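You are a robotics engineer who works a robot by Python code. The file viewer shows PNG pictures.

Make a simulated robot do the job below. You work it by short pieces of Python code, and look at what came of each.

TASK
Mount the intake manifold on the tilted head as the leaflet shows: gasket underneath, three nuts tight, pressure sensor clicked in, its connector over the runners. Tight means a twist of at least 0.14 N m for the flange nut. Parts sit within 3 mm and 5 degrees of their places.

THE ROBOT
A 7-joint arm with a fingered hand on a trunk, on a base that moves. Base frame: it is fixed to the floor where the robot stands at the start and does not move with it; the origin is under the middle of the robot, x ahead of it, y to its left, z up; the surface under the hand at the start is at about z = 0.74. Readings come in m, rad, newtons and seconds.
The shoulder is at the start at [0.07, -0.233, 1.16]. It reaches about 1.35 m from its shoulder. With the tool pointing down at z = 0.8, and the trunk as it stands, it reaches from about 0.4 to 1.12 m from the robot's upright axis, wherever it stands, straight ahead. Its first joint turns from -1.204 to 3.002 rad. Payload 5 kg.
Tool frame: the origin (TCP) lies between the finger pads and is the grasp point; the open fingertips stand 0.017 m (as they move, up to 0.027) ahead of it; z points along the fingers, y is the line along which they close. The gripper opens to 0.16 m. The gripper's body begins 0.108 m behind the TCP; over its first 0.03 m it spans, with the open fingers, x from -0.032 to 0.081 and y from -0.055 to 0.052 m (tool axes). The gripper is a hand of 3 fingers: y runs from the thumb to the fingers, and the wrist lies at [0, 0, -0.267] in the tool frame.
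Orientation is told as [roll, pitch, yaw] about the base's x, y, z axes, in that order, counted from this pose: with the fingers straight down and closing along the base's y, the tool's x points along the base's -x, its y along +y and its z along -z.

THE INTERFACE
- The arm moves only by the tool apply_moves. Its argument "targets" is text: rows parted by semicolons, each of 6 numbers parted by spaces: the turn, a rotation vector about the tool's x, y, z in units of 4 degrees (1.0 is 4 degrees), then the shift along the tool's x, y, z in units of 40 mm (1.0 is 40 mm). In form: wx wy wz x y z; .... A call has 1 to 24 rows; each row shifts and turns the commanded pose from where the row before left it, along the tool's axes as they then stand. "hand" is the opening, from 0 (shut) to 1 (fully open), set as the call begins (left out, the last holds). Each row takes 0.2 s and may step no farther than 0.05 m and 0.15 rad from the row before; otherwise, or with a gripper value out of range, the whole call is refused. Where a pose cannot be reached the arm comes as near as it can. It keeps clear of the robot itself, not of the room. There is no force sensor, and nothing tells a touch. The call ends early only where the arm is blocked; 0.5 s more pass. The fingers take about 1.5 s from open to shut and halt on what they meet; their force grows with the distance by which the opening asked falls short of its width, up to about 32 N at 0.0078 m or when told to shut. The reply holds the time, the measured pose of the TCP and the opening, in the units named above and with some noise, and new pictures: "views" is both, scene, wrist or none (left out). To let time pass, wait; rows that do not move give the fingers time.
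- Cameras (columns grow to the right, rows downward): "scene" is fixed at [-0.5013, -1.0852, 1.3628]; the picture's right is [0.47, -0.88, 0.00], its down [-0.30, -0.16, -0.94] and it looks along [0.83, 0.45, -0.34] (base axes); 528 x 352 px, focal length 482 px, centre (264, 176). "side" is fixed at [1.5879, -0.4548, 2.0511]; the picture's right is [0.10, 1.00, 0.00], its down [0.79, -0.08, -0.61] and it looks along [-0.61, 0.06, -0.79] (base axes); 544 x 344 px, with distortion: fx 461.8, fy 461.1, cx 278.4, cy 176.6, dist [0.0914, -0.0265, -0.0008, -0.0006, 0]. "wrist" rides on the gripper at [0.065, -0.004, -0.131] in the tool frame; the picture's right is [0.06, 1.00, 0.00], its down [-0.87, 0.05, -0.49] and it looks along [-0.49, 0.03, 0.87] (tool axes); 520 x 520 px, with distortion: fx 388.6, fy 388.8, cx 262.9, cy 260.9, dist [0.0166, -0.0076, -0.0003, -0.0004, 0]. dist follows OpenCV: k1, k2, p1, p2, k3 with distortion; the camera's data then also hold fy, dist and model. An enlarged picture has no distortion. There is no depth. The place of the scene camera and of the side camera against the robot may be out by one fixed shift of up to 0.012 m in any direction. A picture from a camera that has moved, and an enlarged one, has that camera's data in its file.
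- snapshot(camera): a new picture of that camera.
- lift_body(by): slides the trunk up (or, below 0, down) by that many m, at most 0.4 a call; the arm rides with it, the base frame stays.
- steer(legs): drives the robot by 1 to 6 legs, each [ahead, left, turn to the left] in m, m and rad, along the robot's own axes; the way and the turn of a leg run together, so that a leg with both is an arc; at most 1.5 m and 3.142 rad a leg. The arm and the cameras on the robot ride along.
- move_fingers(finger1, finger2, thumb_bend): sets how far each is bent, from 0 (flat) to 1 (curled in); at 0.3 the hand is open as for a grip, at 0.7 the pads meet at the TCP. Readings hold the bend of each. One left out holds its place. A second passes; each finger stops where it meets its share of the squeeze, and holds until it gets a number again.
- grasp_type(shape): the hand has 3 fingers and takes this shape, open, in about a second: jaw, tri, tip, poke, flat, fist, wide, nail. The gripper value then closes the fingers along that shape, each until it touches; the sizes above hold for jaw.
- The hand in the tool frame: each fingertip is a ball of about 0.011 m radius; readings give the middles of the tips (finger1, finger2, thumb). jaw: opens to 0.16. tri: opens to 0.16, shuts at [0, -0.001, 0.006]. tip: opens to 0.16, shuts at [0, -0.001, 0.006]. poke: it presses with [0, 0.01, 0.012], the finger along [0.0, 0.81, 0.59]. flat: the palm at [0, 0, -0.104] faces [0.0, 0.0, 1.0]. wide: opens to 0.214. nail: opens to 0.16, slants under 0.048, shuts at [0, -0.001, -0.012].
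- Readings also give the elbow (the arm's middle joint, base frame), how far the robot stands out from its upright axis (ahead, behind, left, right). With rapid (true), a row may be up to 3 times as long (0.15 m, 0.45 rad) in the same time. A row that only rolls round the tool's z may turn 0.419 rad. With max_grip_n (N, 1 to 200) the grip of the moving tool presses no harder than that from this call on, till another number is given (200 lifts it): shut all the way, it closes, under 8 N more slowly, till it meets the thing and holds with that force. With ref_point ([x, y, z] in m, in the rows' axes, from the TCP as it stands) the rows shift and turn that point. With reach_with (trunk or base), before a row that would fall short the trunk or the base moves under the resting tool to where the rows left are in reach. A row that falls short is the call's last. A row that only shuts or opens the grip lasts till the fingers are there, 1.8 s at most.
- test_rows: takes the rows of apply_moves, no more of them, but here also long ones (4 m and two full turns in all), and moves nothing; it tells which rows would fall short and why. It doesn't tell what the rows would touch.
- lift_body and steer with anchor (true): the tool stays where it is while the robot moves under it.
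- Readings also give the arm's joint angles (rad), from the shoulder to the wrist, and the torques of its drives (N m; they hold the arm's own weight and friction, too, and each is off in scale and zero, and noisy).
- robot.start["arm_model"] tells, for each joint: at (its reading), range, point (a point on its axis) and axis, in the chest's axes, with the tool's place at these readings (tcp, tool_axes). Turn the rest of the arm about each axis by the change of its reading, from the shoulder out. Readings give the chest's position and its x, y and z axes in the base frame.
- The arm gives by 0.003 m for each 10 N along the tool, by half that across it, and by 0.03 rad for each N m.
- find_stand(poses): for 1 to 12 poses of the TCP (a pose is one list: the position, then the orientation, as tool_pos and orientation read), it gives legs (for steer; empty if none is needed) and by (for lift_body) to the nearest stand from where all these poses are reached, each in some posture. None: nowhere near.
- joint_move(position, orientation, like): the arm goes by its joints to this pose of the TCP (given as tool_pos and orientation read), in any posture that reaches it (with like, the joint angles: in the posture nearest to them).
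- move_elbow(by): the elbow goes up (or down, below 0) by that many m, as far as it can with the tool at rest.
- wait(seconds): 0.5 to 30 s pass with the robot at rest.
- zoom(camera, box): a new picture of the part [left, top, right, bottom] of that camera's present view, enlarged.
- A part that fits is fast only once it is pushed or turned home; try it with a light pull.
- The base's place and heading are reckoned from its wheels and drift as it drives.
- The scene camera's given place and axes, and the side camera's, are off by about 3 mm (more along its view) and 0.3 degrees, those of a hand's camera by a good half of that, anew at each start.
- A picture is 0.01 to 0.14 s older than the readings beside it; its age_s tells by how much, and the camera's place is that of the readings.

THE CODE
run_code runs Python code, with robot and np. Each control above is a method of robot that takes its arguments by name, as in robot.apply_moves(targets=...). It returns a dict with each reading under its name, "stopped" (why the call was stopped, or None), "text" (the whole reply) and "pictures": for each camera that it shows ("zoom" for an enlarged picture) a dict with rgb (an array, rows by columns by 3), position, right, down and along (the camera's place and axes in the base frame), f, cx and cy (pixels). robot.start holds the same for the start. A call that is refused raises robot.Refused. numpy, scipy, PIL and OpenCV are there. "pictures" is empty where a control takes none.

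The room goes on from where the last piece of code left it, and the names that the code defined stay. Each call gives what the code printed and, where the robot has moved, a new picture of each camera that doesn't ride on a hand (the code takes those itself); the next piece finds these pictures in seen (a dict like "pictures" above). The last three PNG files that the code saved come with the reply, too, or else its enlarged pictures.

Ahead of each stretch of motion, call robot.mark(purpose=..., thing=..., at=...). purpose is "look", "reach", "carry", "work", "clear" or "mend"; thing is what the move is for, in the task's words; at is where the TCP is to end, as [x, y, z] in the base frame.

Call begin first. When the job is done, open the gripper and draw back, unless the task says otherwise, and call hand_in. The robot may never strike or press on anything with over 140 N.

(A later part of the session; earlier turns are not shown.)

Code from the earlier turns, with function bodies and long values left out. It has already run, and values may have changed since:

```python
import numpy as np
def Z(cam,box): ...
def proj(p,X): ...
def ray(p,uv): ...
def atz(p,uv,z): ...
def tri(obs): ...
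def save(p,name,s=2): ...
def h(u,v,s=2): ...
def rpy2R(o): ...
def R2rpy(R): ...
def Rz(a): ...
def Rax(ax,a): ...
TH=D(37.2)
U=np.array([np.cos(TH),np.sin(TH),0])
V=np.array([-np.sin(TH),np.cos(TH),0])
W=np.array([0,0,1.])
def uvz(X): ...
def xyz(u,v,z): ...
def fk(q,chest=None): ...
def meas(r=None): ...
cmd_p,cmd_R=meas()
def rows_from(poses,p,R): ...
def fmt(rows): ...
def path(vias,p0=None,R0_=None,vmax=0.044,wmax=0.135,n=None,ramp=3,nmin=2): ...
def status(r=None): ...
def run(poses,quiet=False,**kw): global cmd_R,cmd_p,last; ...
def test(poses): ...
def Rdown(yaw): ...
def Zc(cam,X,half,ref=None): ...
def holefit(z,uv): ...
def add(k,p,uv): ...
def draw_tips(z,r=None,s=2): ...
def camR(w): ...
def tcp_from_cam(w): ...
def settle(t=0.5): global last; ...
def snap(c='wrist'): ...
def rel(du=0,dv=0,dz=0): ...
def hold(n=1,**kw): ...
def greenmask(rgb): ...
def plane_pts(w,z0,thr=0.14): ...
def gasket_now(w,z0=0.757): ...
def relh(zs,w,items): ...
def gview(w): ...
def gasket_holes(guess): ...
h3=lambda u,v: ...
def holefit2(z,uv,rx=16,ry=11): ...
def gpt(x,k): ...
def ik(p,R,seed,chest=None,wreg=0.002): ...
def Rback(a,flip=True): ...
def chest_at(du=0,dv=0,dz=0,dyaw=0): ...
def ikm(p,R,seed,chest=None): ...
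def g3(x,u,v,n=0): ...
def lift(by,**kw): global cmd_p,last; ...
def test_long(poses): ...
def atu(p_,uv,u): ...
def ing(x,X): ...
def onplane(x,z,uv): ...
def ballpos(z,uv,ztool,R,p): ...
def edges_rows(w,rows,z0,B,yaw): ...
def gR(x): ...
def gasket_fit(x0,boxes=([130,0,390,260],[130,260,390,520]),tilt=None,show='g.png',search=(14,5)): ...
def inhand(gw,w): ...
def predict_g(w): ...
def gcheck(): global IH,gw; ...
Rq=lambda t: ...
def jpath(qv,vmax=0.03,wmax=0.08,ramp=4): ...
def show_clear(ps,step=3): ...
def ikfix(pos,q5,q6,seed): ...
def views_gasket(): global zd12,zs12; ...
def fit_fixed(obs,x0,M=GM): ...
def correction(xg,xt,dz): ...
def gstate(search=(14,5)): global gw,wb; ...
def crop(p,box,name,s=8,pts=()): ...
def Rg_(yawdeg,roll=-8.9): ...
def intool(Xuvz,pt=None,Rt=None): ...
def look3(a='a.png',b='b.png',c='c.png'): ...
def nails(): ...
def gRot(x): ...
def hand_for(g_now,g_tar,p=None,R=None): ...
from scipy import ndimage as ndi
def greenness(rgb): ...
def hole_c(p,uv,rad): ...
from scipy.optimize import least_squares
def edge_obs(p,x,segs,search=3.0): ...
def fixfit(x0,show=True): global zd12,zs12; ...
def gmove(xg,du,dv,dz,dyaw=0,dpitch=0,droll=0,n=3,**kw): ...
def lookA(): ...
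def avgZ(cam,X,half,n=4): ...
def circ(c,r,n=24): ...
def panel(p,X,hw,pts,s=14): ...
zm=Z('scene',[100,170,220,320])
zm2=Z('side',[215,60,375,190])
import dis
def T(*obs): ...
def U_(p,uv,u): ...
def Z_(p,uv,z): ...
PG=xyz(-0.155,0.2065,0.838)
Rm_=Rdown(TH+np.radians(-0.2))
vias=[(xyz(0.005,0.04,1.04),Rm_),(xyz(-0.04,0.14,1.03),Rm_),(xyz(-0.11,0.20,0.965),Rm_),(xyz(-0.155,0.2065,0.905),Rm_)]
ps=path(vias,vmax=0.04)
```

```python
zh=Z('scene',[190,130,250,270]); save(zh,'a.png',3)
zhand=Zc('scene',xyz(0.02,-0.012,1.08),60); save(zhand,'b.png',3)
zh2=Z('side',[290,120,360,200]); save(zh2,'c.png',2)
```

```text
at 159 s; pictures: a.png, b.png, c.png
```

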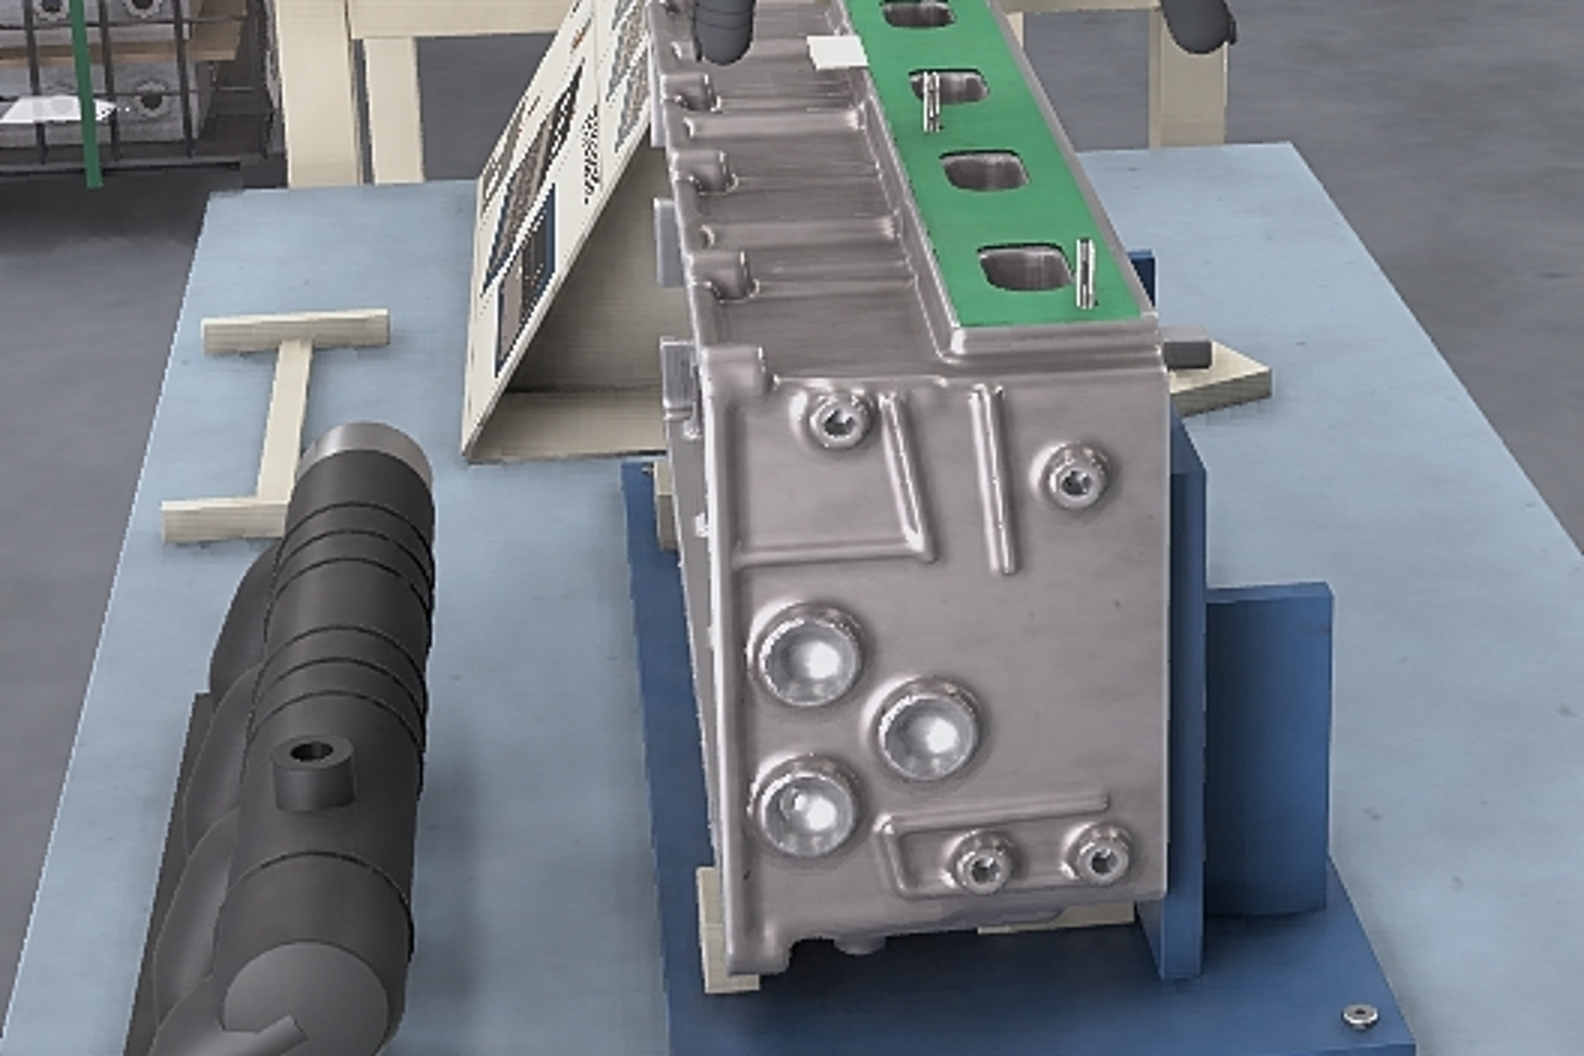

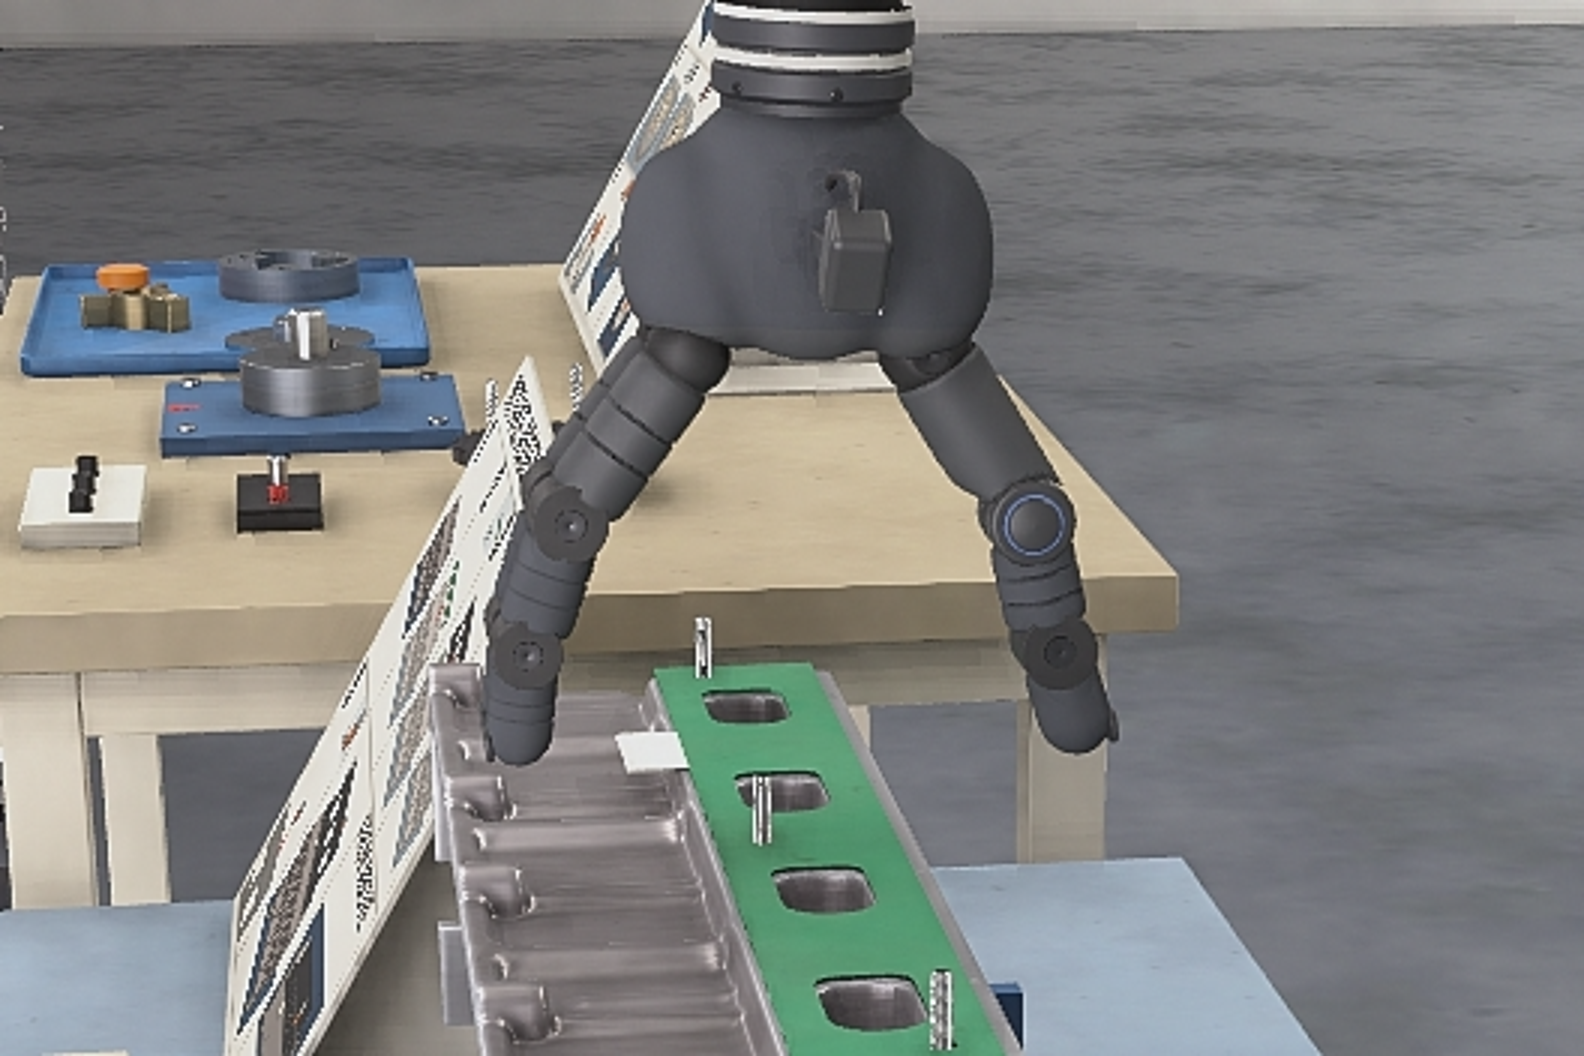

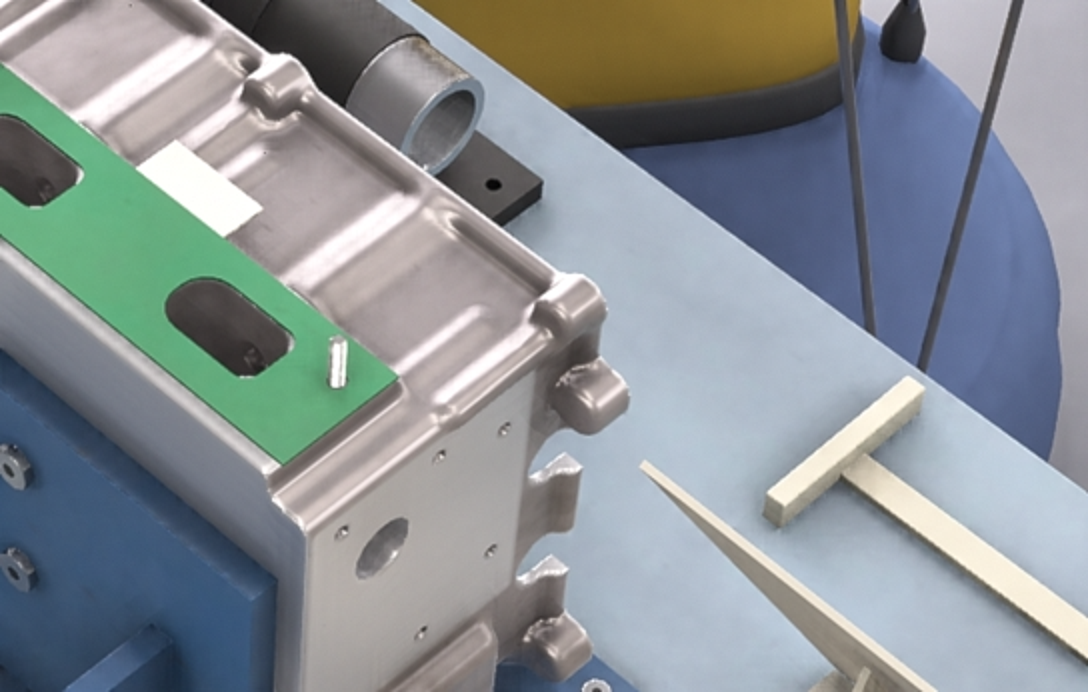

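```python
print('rim top front',U_(zh,h3(700,348),-0.225),U_(zh,h3(700,348),-0.215),'rim bottom',U_(zh,h3(728,972),-0.22),'cap',U_(zh,h3(662,342),-0.2),U_(zh,h3(654,200),-0.1))
print('A lug',T((zhand,h3(430,664)),(zh2,h(586,272))))
OFFR=np.array([0.0018,0.0045,0.0025])   # fixed - reading (uvz)
pm,Rm=meas()
pf=pm+OFFR[0]*U+OFFR[1]*V+OFFR[2]*W
def ontool(p,uv,x,pf,Rm):
    o=np.array(p['position']); d=np.array(ray(p,uv)); 
    if d.ndim>1: d=d[-1]
    t=(x-Rm[:,0]@(o-pf))/(Rm[:,0]@d); return np.round(1000*Rm.T@(o+t*d-pf),1)
for nm,uv,x in [('f ball',(520,733),0.015),('f DIP',(527,655),0.026),('f PIP',(570,523),0.027),('f MCP',(687,352),0.015),('t ball',(1074,718),0),('t DIP',(1060,651),0.012),('t PIP',(1034,522),0.015),('t MCP',(925,345),0.0),('palm l',(622,250),0),('palm r',(993,230),0),('palm c',(825,358),0.0)]:
    print(nm,ontool(zhand,h3(*uv),x,pf,Rm))
print(robot.wait(seconds=0.5)['fingertips'])
```

```text
rim top front [-225.    94.3  989.9] [-215.    94.   986.3] rim bottom [-220.    93.7  775.4] cap [-200.   105.   983.4] [-100.   103.4  997.1]
A lug (array([231.4,  96.3, 989.3]), [array([-0.7, -0.4]), array([-1.,  1.])])
f ball [15.  86.5  7. ]
f DIP [ 26.   85.1 -19.7]
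f PIP [ 27.   72.6 -59.9]
f MCP [  15.    37.4 -109. ]
t ball [  0.  -87.5   6.5]
t DIP [ 12.  -79.8 -17.7]
t PIP [ 15.  -69.4 -58.6]
t MCP [   0.   -36.3 -109.6]
palm l [  -0.    55.7 -136.6]
palm r [   0.   -55.8 -144.3]
palm c [   0.    -5.9 -105.3]
[[0.0147, 0.0908, 0.0061], [-0.0153, 0.0916, 0.0069], [0.0005, -0.0921, 0.0057]]
at 160 s; pictures: scene, side
```

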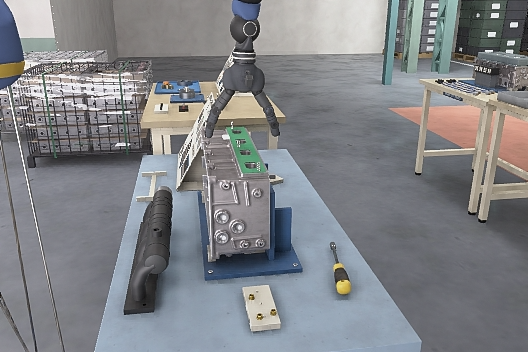

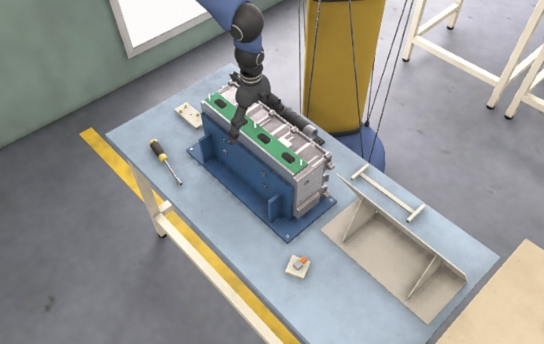

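```python
vias=[(xyz(0.008,0.04,1.04),Rm_),(xyz(-0.03,0.135,1.035),Rm_),(xyz(-0.075,0.195,1.0),Rm_),(xyz(-0.135,0.2075,0.94),Rm_),(xyz(-0.155,0.2075,0.89),Rm_)]
ps=path(vias,vmax=0.04); print(len(ps)); test(ps)
r=run(ps,hand=0.08/0.16)
settle(0.5)
wm1=snap('wrist'); save(wm1,'a.png',2)
zs=Zc('scene',xyz(-0.16,0.213,0.88),70); save(zs,'b.png',3); zhand2=zs
```

```text
13
every row is in reach
fingertips at the last pose, as now bent (base frame): [[0.255, -0.292, 0.885], [0.279, -0.274, 0.885], [0.377, -0.429, 0.886]]
t 163.0 stopped None uvz [-0.1528  0.2101  0.893 ] rpy [ 0.    0.11 37.07] w 0.0796 | err mm [2.16 2.58 3.  ] deg [-0.07  0.09  0.07]
   q [1.335, 1.176, -2.227, 2.405, -0.965, -0.681, 0.394] elbow [0.3015, -0.7433, 1.4485] trunk [-0.92, 0.02]
   tips [[0.015, 0.0499, 0.0061], [-0.015, 0.0504, 0.0058], [0.0003, -0.052, 0.005]] tau [23.4, 7.19, 9.61, 10.28, 0.44, -0.3, 0.09]
at 164 s; pictures: scene, side, a.png, b.png
```

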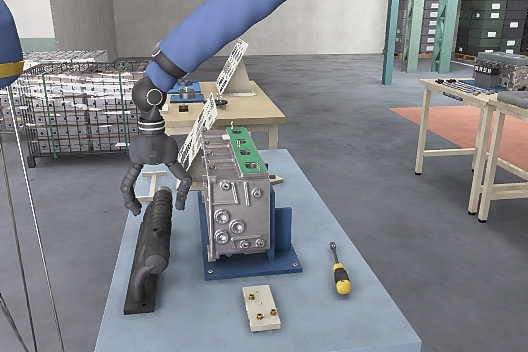

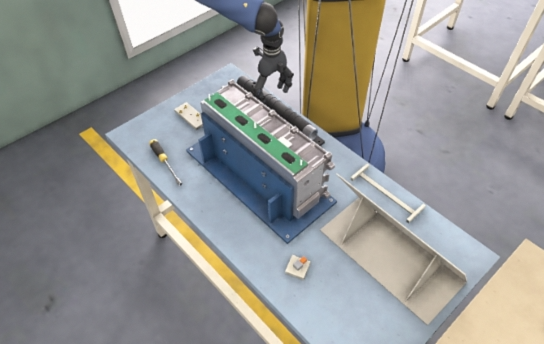

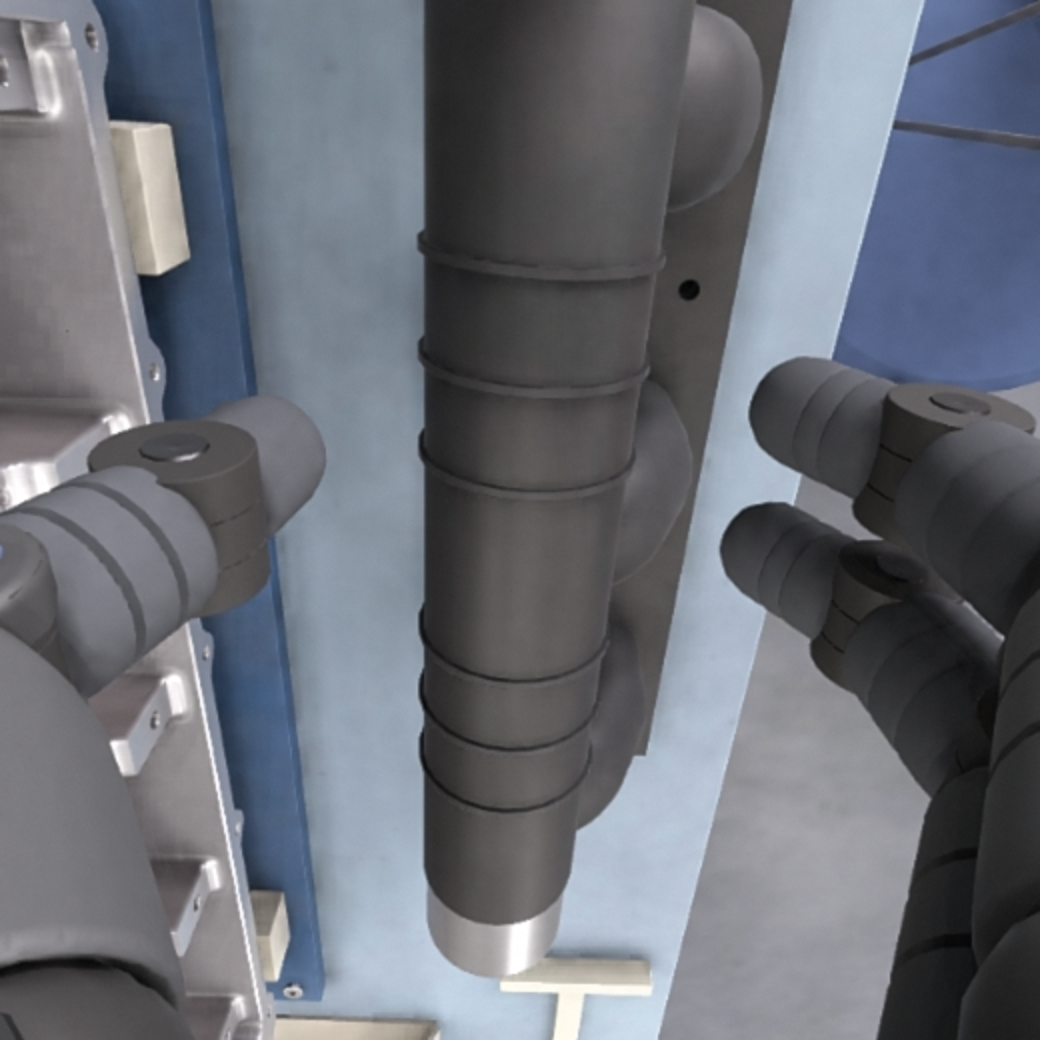

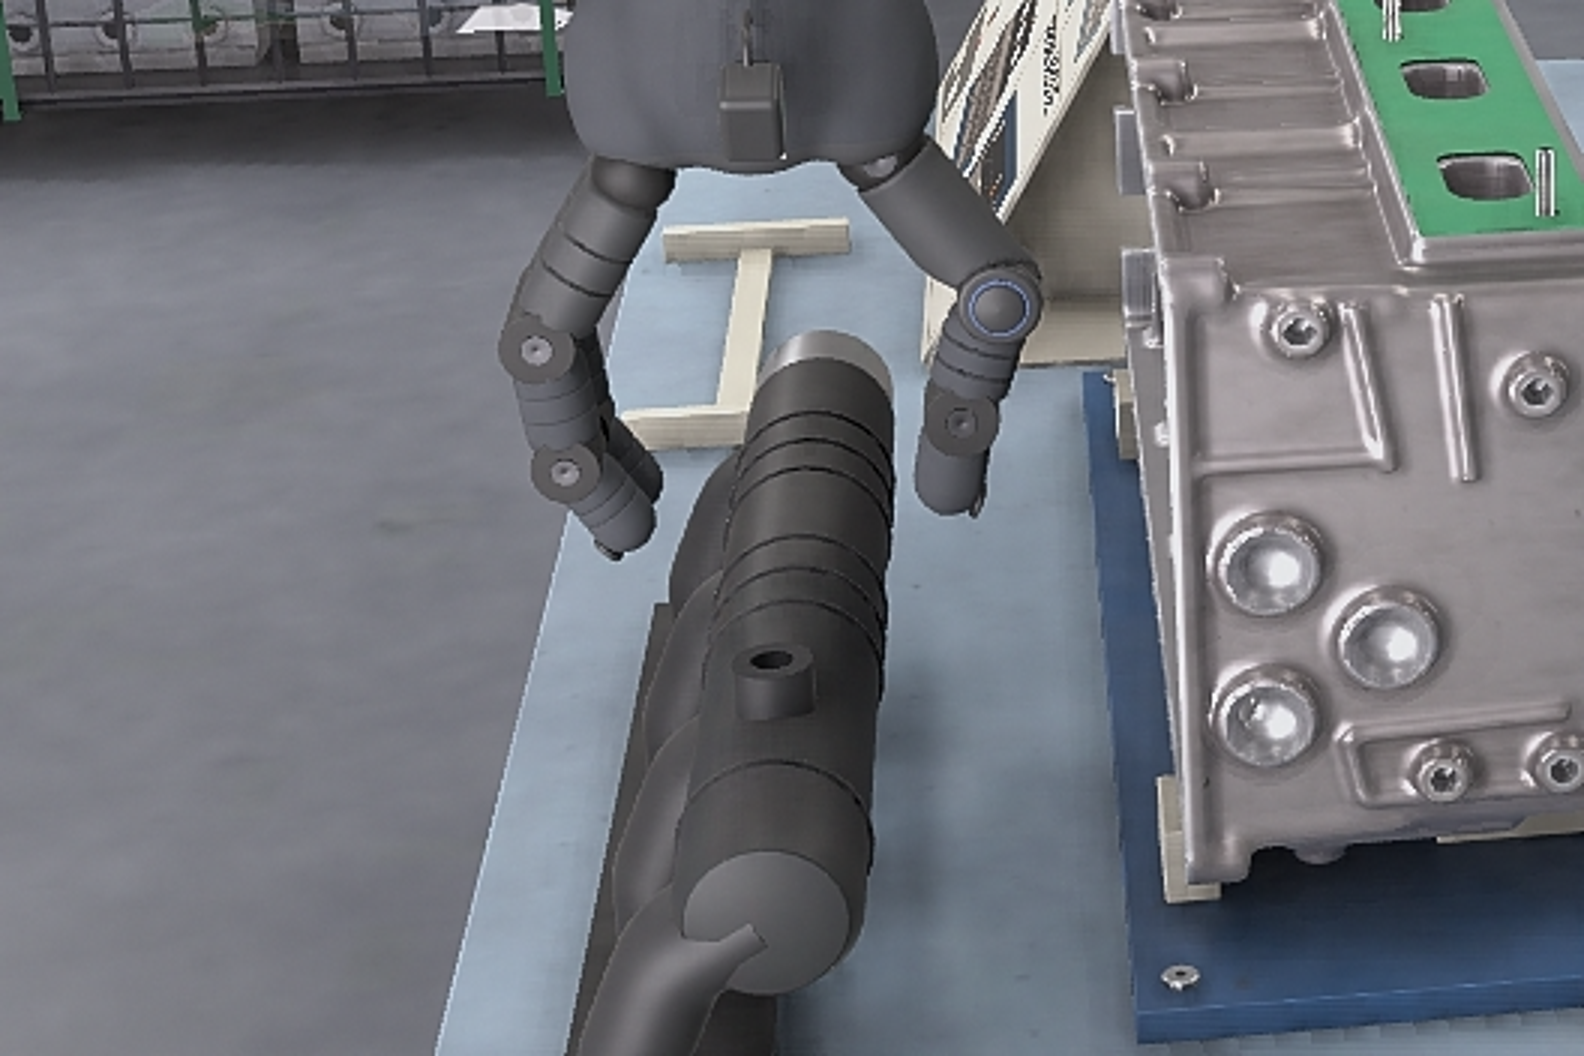

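```python
pc,Rc=tcp_from_cam(wm1)
print('cam tcp',np.round(1000*uvz(pc),1),'cmd',np.round(1000*uvz(cmd_p),1))
zf=0.7505
print('holeB',Z_(wm1,h(688,290),zf),'front edge',Z_(wm1,h(791,0),zf),Z_(wm1,h(738,300),zf),'Af',Z_(wm1,h(646,755),zf))
# plenum silhouette fit
sil=[(425,30),(425,200),(425,550),(425,840),(693,30),(668,220),(614,570),(574,850)]
o=np.array(wm1['position'])
def rayd(p,uv):
    d=np.array(ray(p,uv)); return d[-1] if d.ndim>1 else d
def f(x):
    a=xyz(-0.16,x[0],x[1]); t=U*np.cos(x[2])+V*np.sin(x[2]); res=[]
    for uv in sil:
        d=rayd(wm1,h(*uv)); n=np.cross(d,t); n/=np.linalg.norm(n); res.append(abs((a-o)@n)-x[3])
    return np.r_[res,0.05*(x[1]-0.8385)]
s=least_squares(f,[0.21,0.838,0,0.026]); print(np.round(s.x*[1000,1000,57.3,1000],2),np.round(1000*s.fun,2))
for uv in [(540,275),(533,392),(527,497),(513,683),(505,750),(498,810)]: print('ring',Z_(wm1,h(*uv),0.8385+0.0275))
for uv in [(700,6),(675,211),(655,380),(618,582)]: print('runner edge',Z_(wm1,h(*uv),0.81))
pm,Rm=meas(); pf=pm+OFFR[0]*U+OFFR[1]*V+OFFR[2]*W
for nm,uv,x in [('f ball',(626,519),0.015),('f DIP',(565,473),0.026),('f PIP',(535,350),0.027),('t ball',(948,483),0),('t DIP',(960,424),0.012),('t PIP',(997,306),0.015)]:
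    print(nm,ontool(zhand2,h3(*uv),x,pf,Rm))
```

```text
cam tcp [-154.9  207.3  891. ] cmd [-155.   207.5  890. ]
holeB [-161.3  262.4  750.5] front edge [-244.5  278.6  750.5] [-158.9  280.2  750.5] Af [ 58.4 278.3 750.5]
[208.95 839.35  -0.23  26.18] [ 0.09  0.11  0.04 -0.24 -0.09  0.47 -0.23 -0.15  0.04]
ring [-187.3  208.   866. ]
ring [-163.3  208.2  866. ]
ring [-138.4  208.5  866. ]
ring [-83.5 208.2 866. ]
ring [-59.4 207.3 866. ]
ring [-35.4 206.4 866. ]
runner edge [-236.8  241.8  810. ]
runner edge [-193.5  242.9  810. ]
runner edge [-148.7  244.3  810. ]
runner edge [-79.6 242.  810. ]
f ball [15.  51.2  4.7]
f DIP [ 26.   66.8 -16.8]
f PIP [ 27.   71.7 -58.5]
t ball [ -0.  -49.    5.4]
t DIP [ 12.  -54.4 -19.8]
t PIP [ 15.  -68.2 -60.4]
at 164 s; pictures: none, as the robot has not moved
```

```python
pg=xyz(-0.155,0.2076,0.8385)
r=run(path([(pg,Rm_)],vmax=0.02))
r=run([(pg,Rm_)]*1,hand=0.0,max_grip_n=200)
settle(0.5); status()
wm2=snap('wrist'); save(wm2,'a.png',2)
zs=Zc('scene',xyz(-0.16,0.213,0.85),70); save(zs,'b.png',3); zhand3=zs
```

```text
t 165.7 stopped None uvz [-0.1542  0.2083  0.8399] rpy [ 0.    0.11 37.07] w 0.0796 | err mm [0.83 0.72 1.4 ] deg [-0.07  0.09  0.07]
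   q [1.185, 1.157, -2.162, 2.309, -0.867, -0.716, 0.283] elbow [0.2983, -0.7346, 1.4151] trunk [-0.92, 0.02]
   tips [[0.015, 0.0499, 0.0061], [-0.015, 0.0504, 0.0058], [0.0003, -0.052, 0.005]] tau [21.09, 10.91, 8.41, 11.66, 0.17, 0.01, -0.04]
t 167.4 stopped None uvz [-0.1542  0.2081  0.8396] rpy [ 0.    0.11 37.07] w 0.0466 | err mm [0.79 0.5  1.1 ] deg [-0.07  0.09  0.07]
   q [1.185, 1.157, -2.162, 2.307, -0.867, -0.716, 0.283] elbow [0.2983, -0.7346, 1.4151] trunk [-0.92, 0.02]
   tips [[0.0153, 0.0338, 0.007], [-0.015, 0.0346, 0.0063], [-0.0003, -0.0347, 0.0054]] tau [23.22, 11.21, 10.12, 12.12, 0.61, 0.06, 0.18]
t 167.9 stopped None uvz [-0.1542  0.2081  0.8395] rpy [ 0.11  0.11 37.07] w 0.0464 | err mm [0.79 0.5  1.  ] deg [0.02 0.16 0.07]
   q [1.185, 1.157, -2.162, 2.307, -0.867, -0.714, 0.283] elbow [0.2962, -0.7342, 1.4164] trunk [-0.92, 0.02]
   tips [[0.0153, 0.0338, 0.007], [-0.015, 0.0346, 0.0063], [-0.0003, -0.0347, 0.0054]] tau [21.72, 11.12, 9.41, 12.24, 0.33, 0.06, 0.01]
at 168 s; pictures: scene, side, a.png, b.png
```

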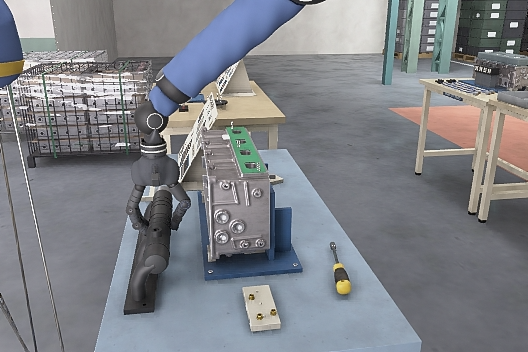

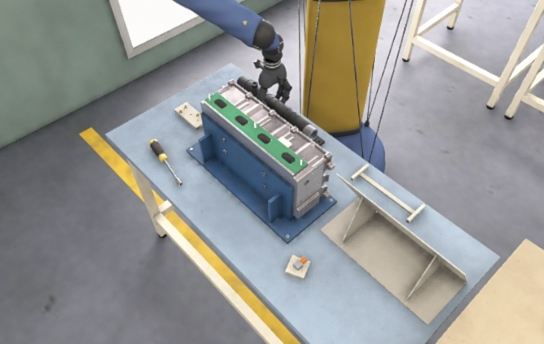

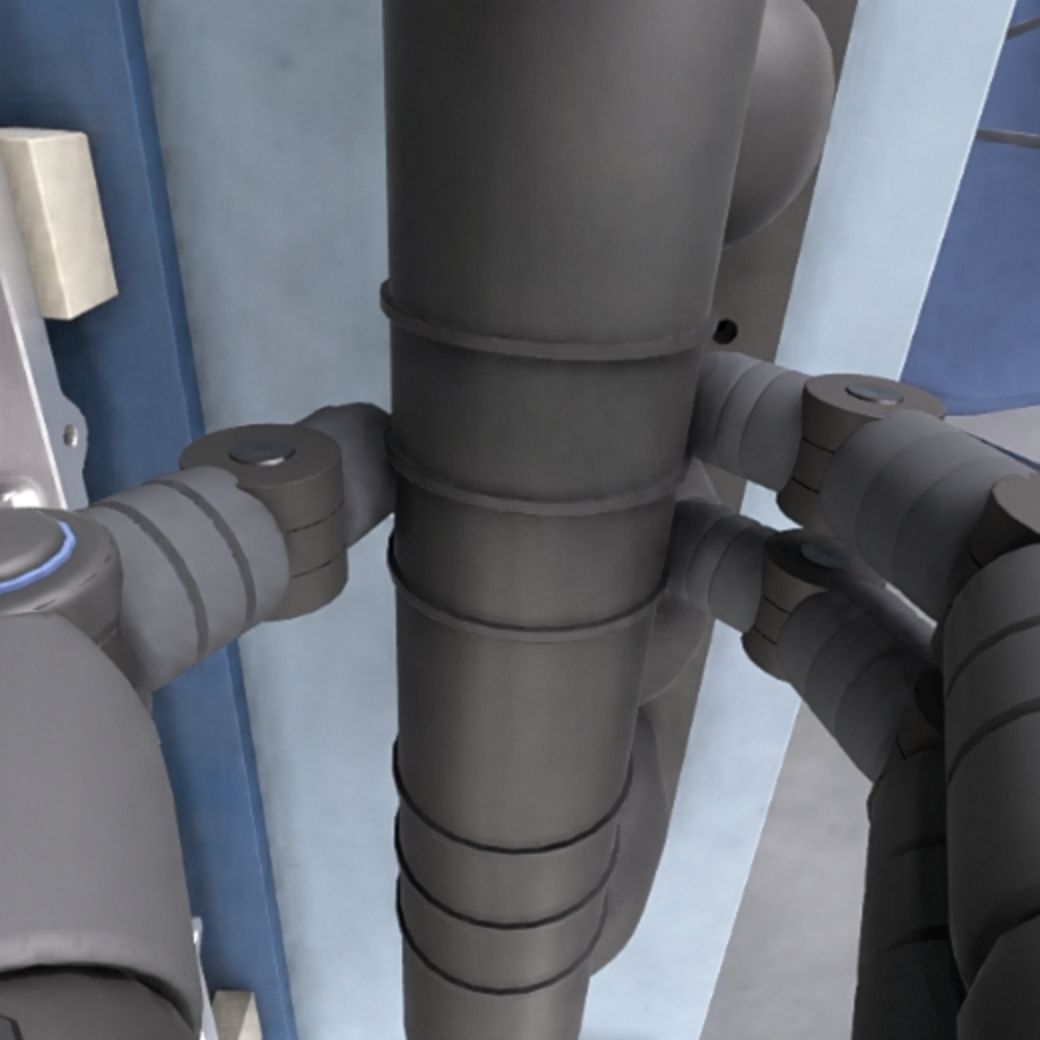

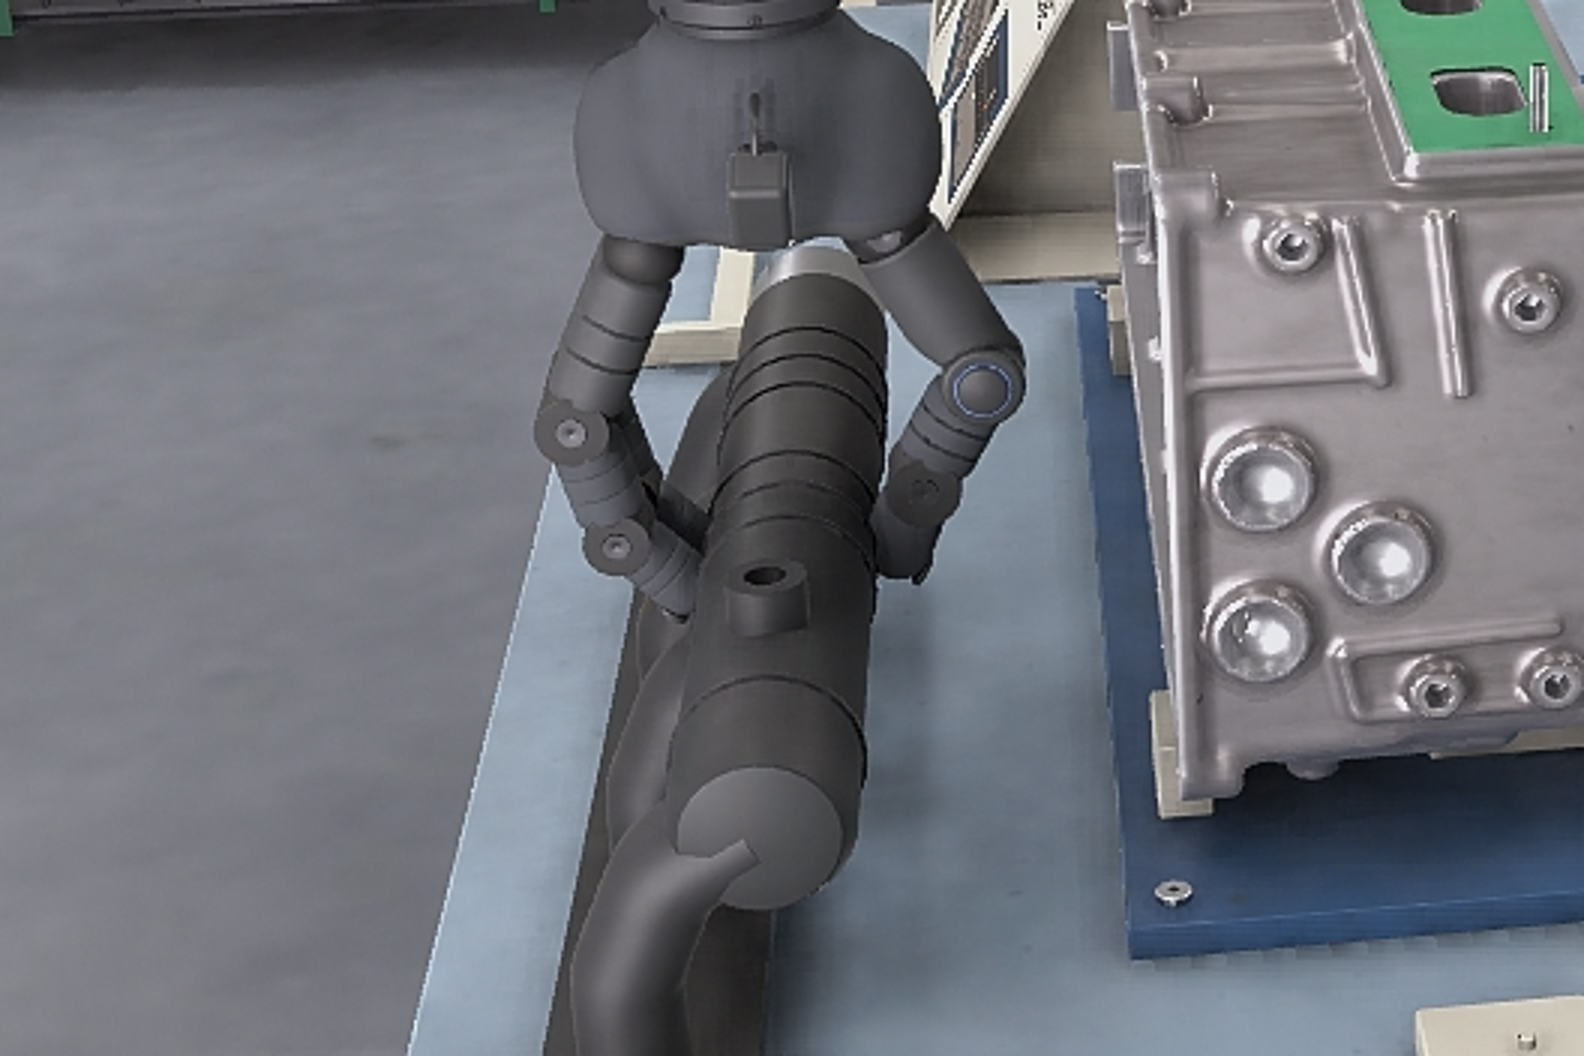

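```python
robot.mark(purpose='carry', thing='intake manifold', at=list(map(float,xyz(0.006,-0.061,1.083))))
def mfeat():
    z=Z('wrist',[320,120,420,220]); g=z['rgb'].astype(float).mean(2)
    g=ndi.gaussian_filter(g,6); y,x=np.unravel_index(np.argmin(g),g.shape)
    m=(z['rgb'].astype(float).mean(2)<g.min()+18); lab,n=ndi.label(m); mm=lab==lab[y,x]
    c=ndi.center_of_mass(mm); return np.round([320+c[1]/5.2,120+c[0]/5.2],2)
print(mfeat())
r=run(path([(pg+W*0.025,Rm_)],n=4))
print(mfeat()); settle(0.5); print(mfeat()); status()
wm3=snap('wrist'); save(wm3,'a.png',2)
zs=Z('scene',[100,170,220,320]); save(zs,'b.png',3)
```

```text
[362.91 165.3 ]
t 168.9 stopped None uvz [-0.1548  0.2096  0.8662] rpy [-0.17 -0.11 37.24] w 0.0464 | err mm [0.16 1.99 2.7 ] deg [-0.07 -0.2   0.24]
   q [1.216, 1.178, -2.149, 2.358, -0.934, -0.712, 0.333] elbow [0.2927, -0.743, 1.4243] trunk [-0.92, 0.02]
   tips [[0.0153, 0.0338, 0.007], [-0.015, 0.0346, 0.0063], [-0.0003, -0.0337, 0.0043]] tau [23.04, 7.66, 10.09, 14.52, 0.12, -0.16, 0.22]
[362.05 166.63]
[362.16 166.36]
t 169.4 stopped None uvz [-0.1549  0.2095  0.8659] rpy [-0.29 -0.06 37.24] w 0.0464 | err mm [0.1  1.91 2.4 ] deg [-0.19 -0.22  0.24]
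   q [1.216, 1.178, -2.149, 2.358, -0.934, -0.712, 0.335] elbow [0.2927, -0.743, 1.4243] trunk [-0.92, 0.02]
   tips [[0.0153, 0.0338, 0.007], [-0.015, 0.0346, 0.0063], [-0.0003, -0.0337, 0.0043]] tau [24.18, 9.85, 11.24, 14.68, 0.24, -0.12, -0.04]
at 169 s; pictures: scene, side, a.png, b.png
```

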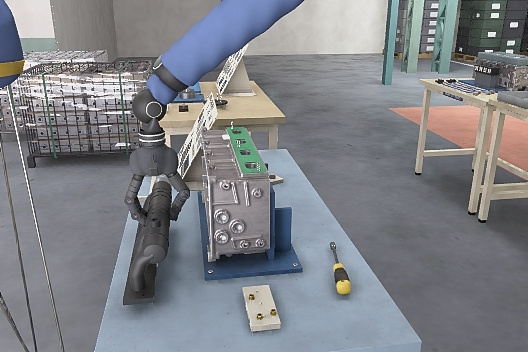

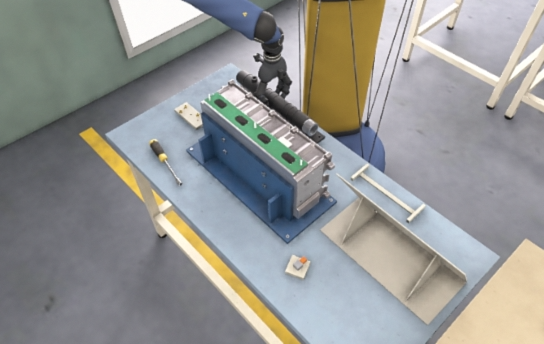

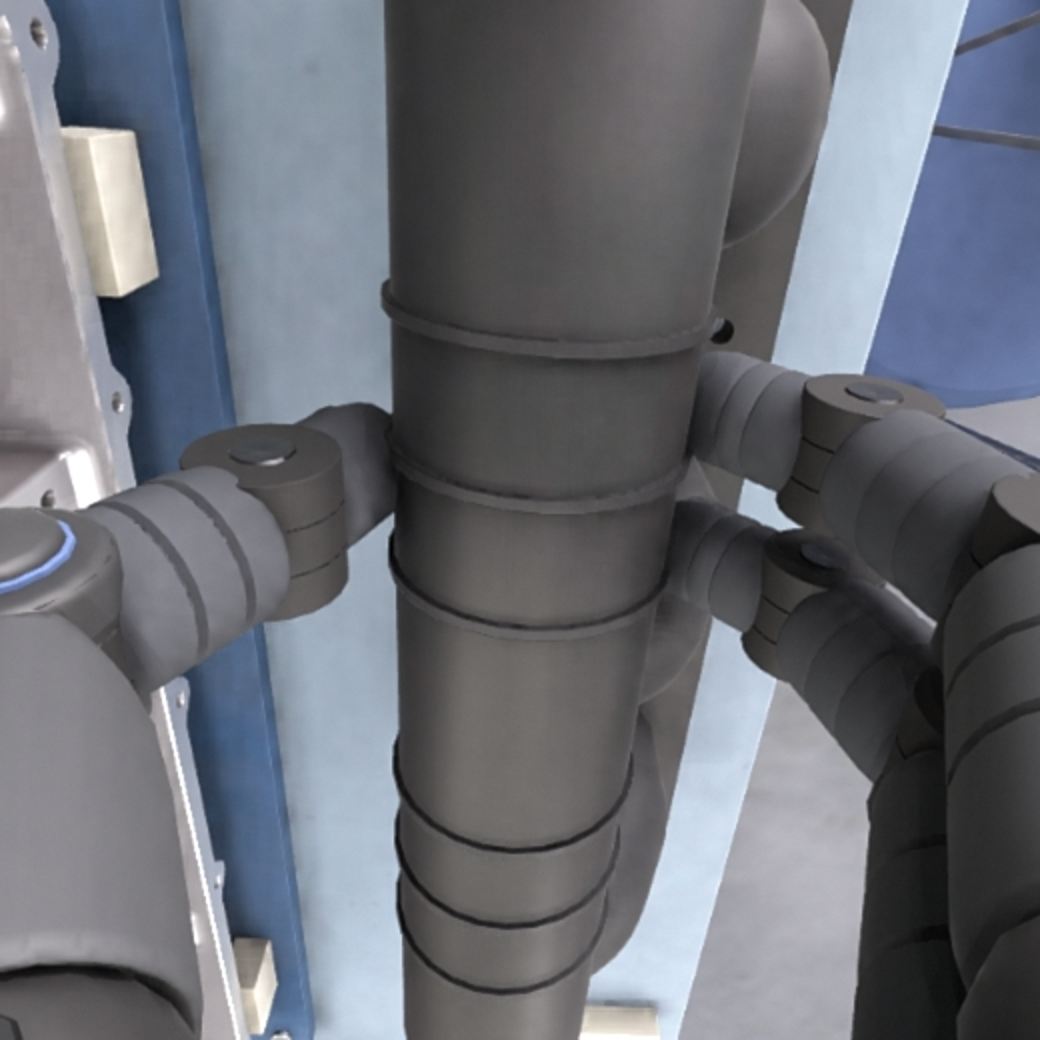

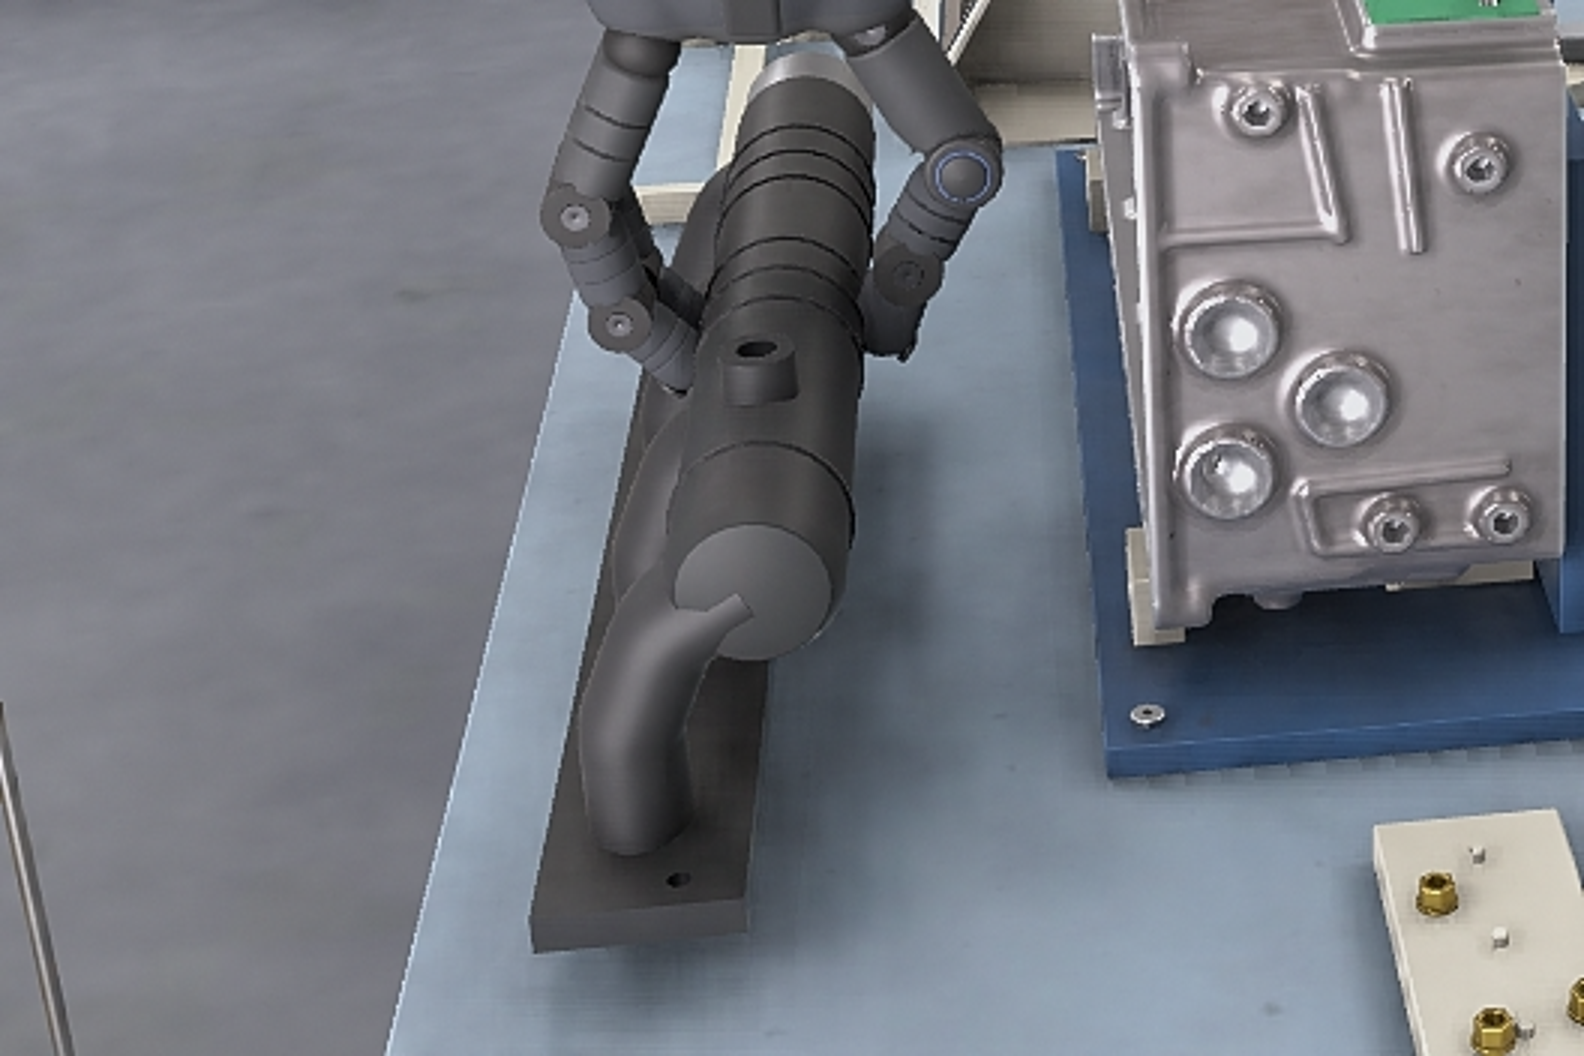

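```python
Rm2=Rax(U,np.radians(0.4))@Rdown(TH+np.radians(0.4))
vias=[(xyz(-0.14,0.208,0.92),Rm_),(xyz(-0.10,0.203,0.965),Rm_),(xyz(-0.065,0.197,1.01),Rm_),(xyz(-0.035,0.187,1.06),Rm_),(xyz(-0.012,0.155,1.10),Rm_),(xyz(0.002,0.095,1.124),Rm2),(xyz(0.005,0.0,1.128),Rm2),(xyz(0.0047,-0.0595,1.117),Rm2)]
ps=path(vias,vmax=0.03,ramp=4); print(len(ps)); test(ps)
```

```text
21
every row is in reach
fingertips at the last pose, as now bent (base frame): [[0.578, -0.453, 1.113], [0.602, -0.435, 1.113], [0.631, -0.498, 1.113]]
at 169 s; pictures: scene, side
```

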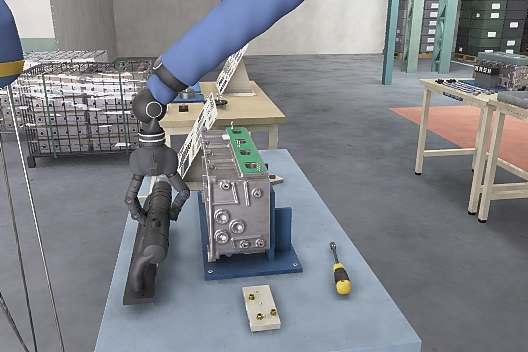

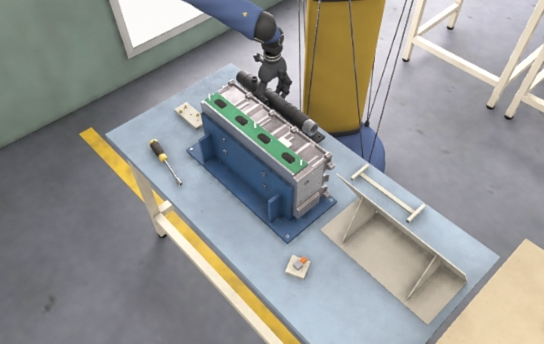

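```python
r=run(ps); settle(0.5); print(mfeat())
def views_m():
    global ms,md
    ms=Zc('scene',xyz(-0.05,-0.015,1.02),46); md=Zc('side',xyz(0.0,-0.02,1.03),92)
    save(ms,'a.png',3); save(md,'b.png',3)
views_m(); wm4=snap('wrist'); save(wm4,'c.png',2)
```

```text
t 174.3 stopped None uvz [ 0.0047 -0.0575  1.1175] rpy [ 0.29  0.06 37.82] w 0.0464 | err mm [0.02 1.96 0.5 ] deg [-0.13 -0.02  0.22]
   q [1.878, 1.194, -2.072, 2.056, -1.33, -0.003, 0.175] elbow [0.2993, -0.7431, 1.5863] trunk [-0.92, 0.02]
   tips [[0.0153, 0.0338, 0.007], [-0.015, 0.0346, 0.0063], [-0.0003, -0.0337, 0.0043]] tau [36.58, -10.1, 20.68, 0.72, 0.26, -0.16, 0.28]
[347.31 206.61]
at 175 s; pictures: scene, side, a.png, b.png, c.png
```

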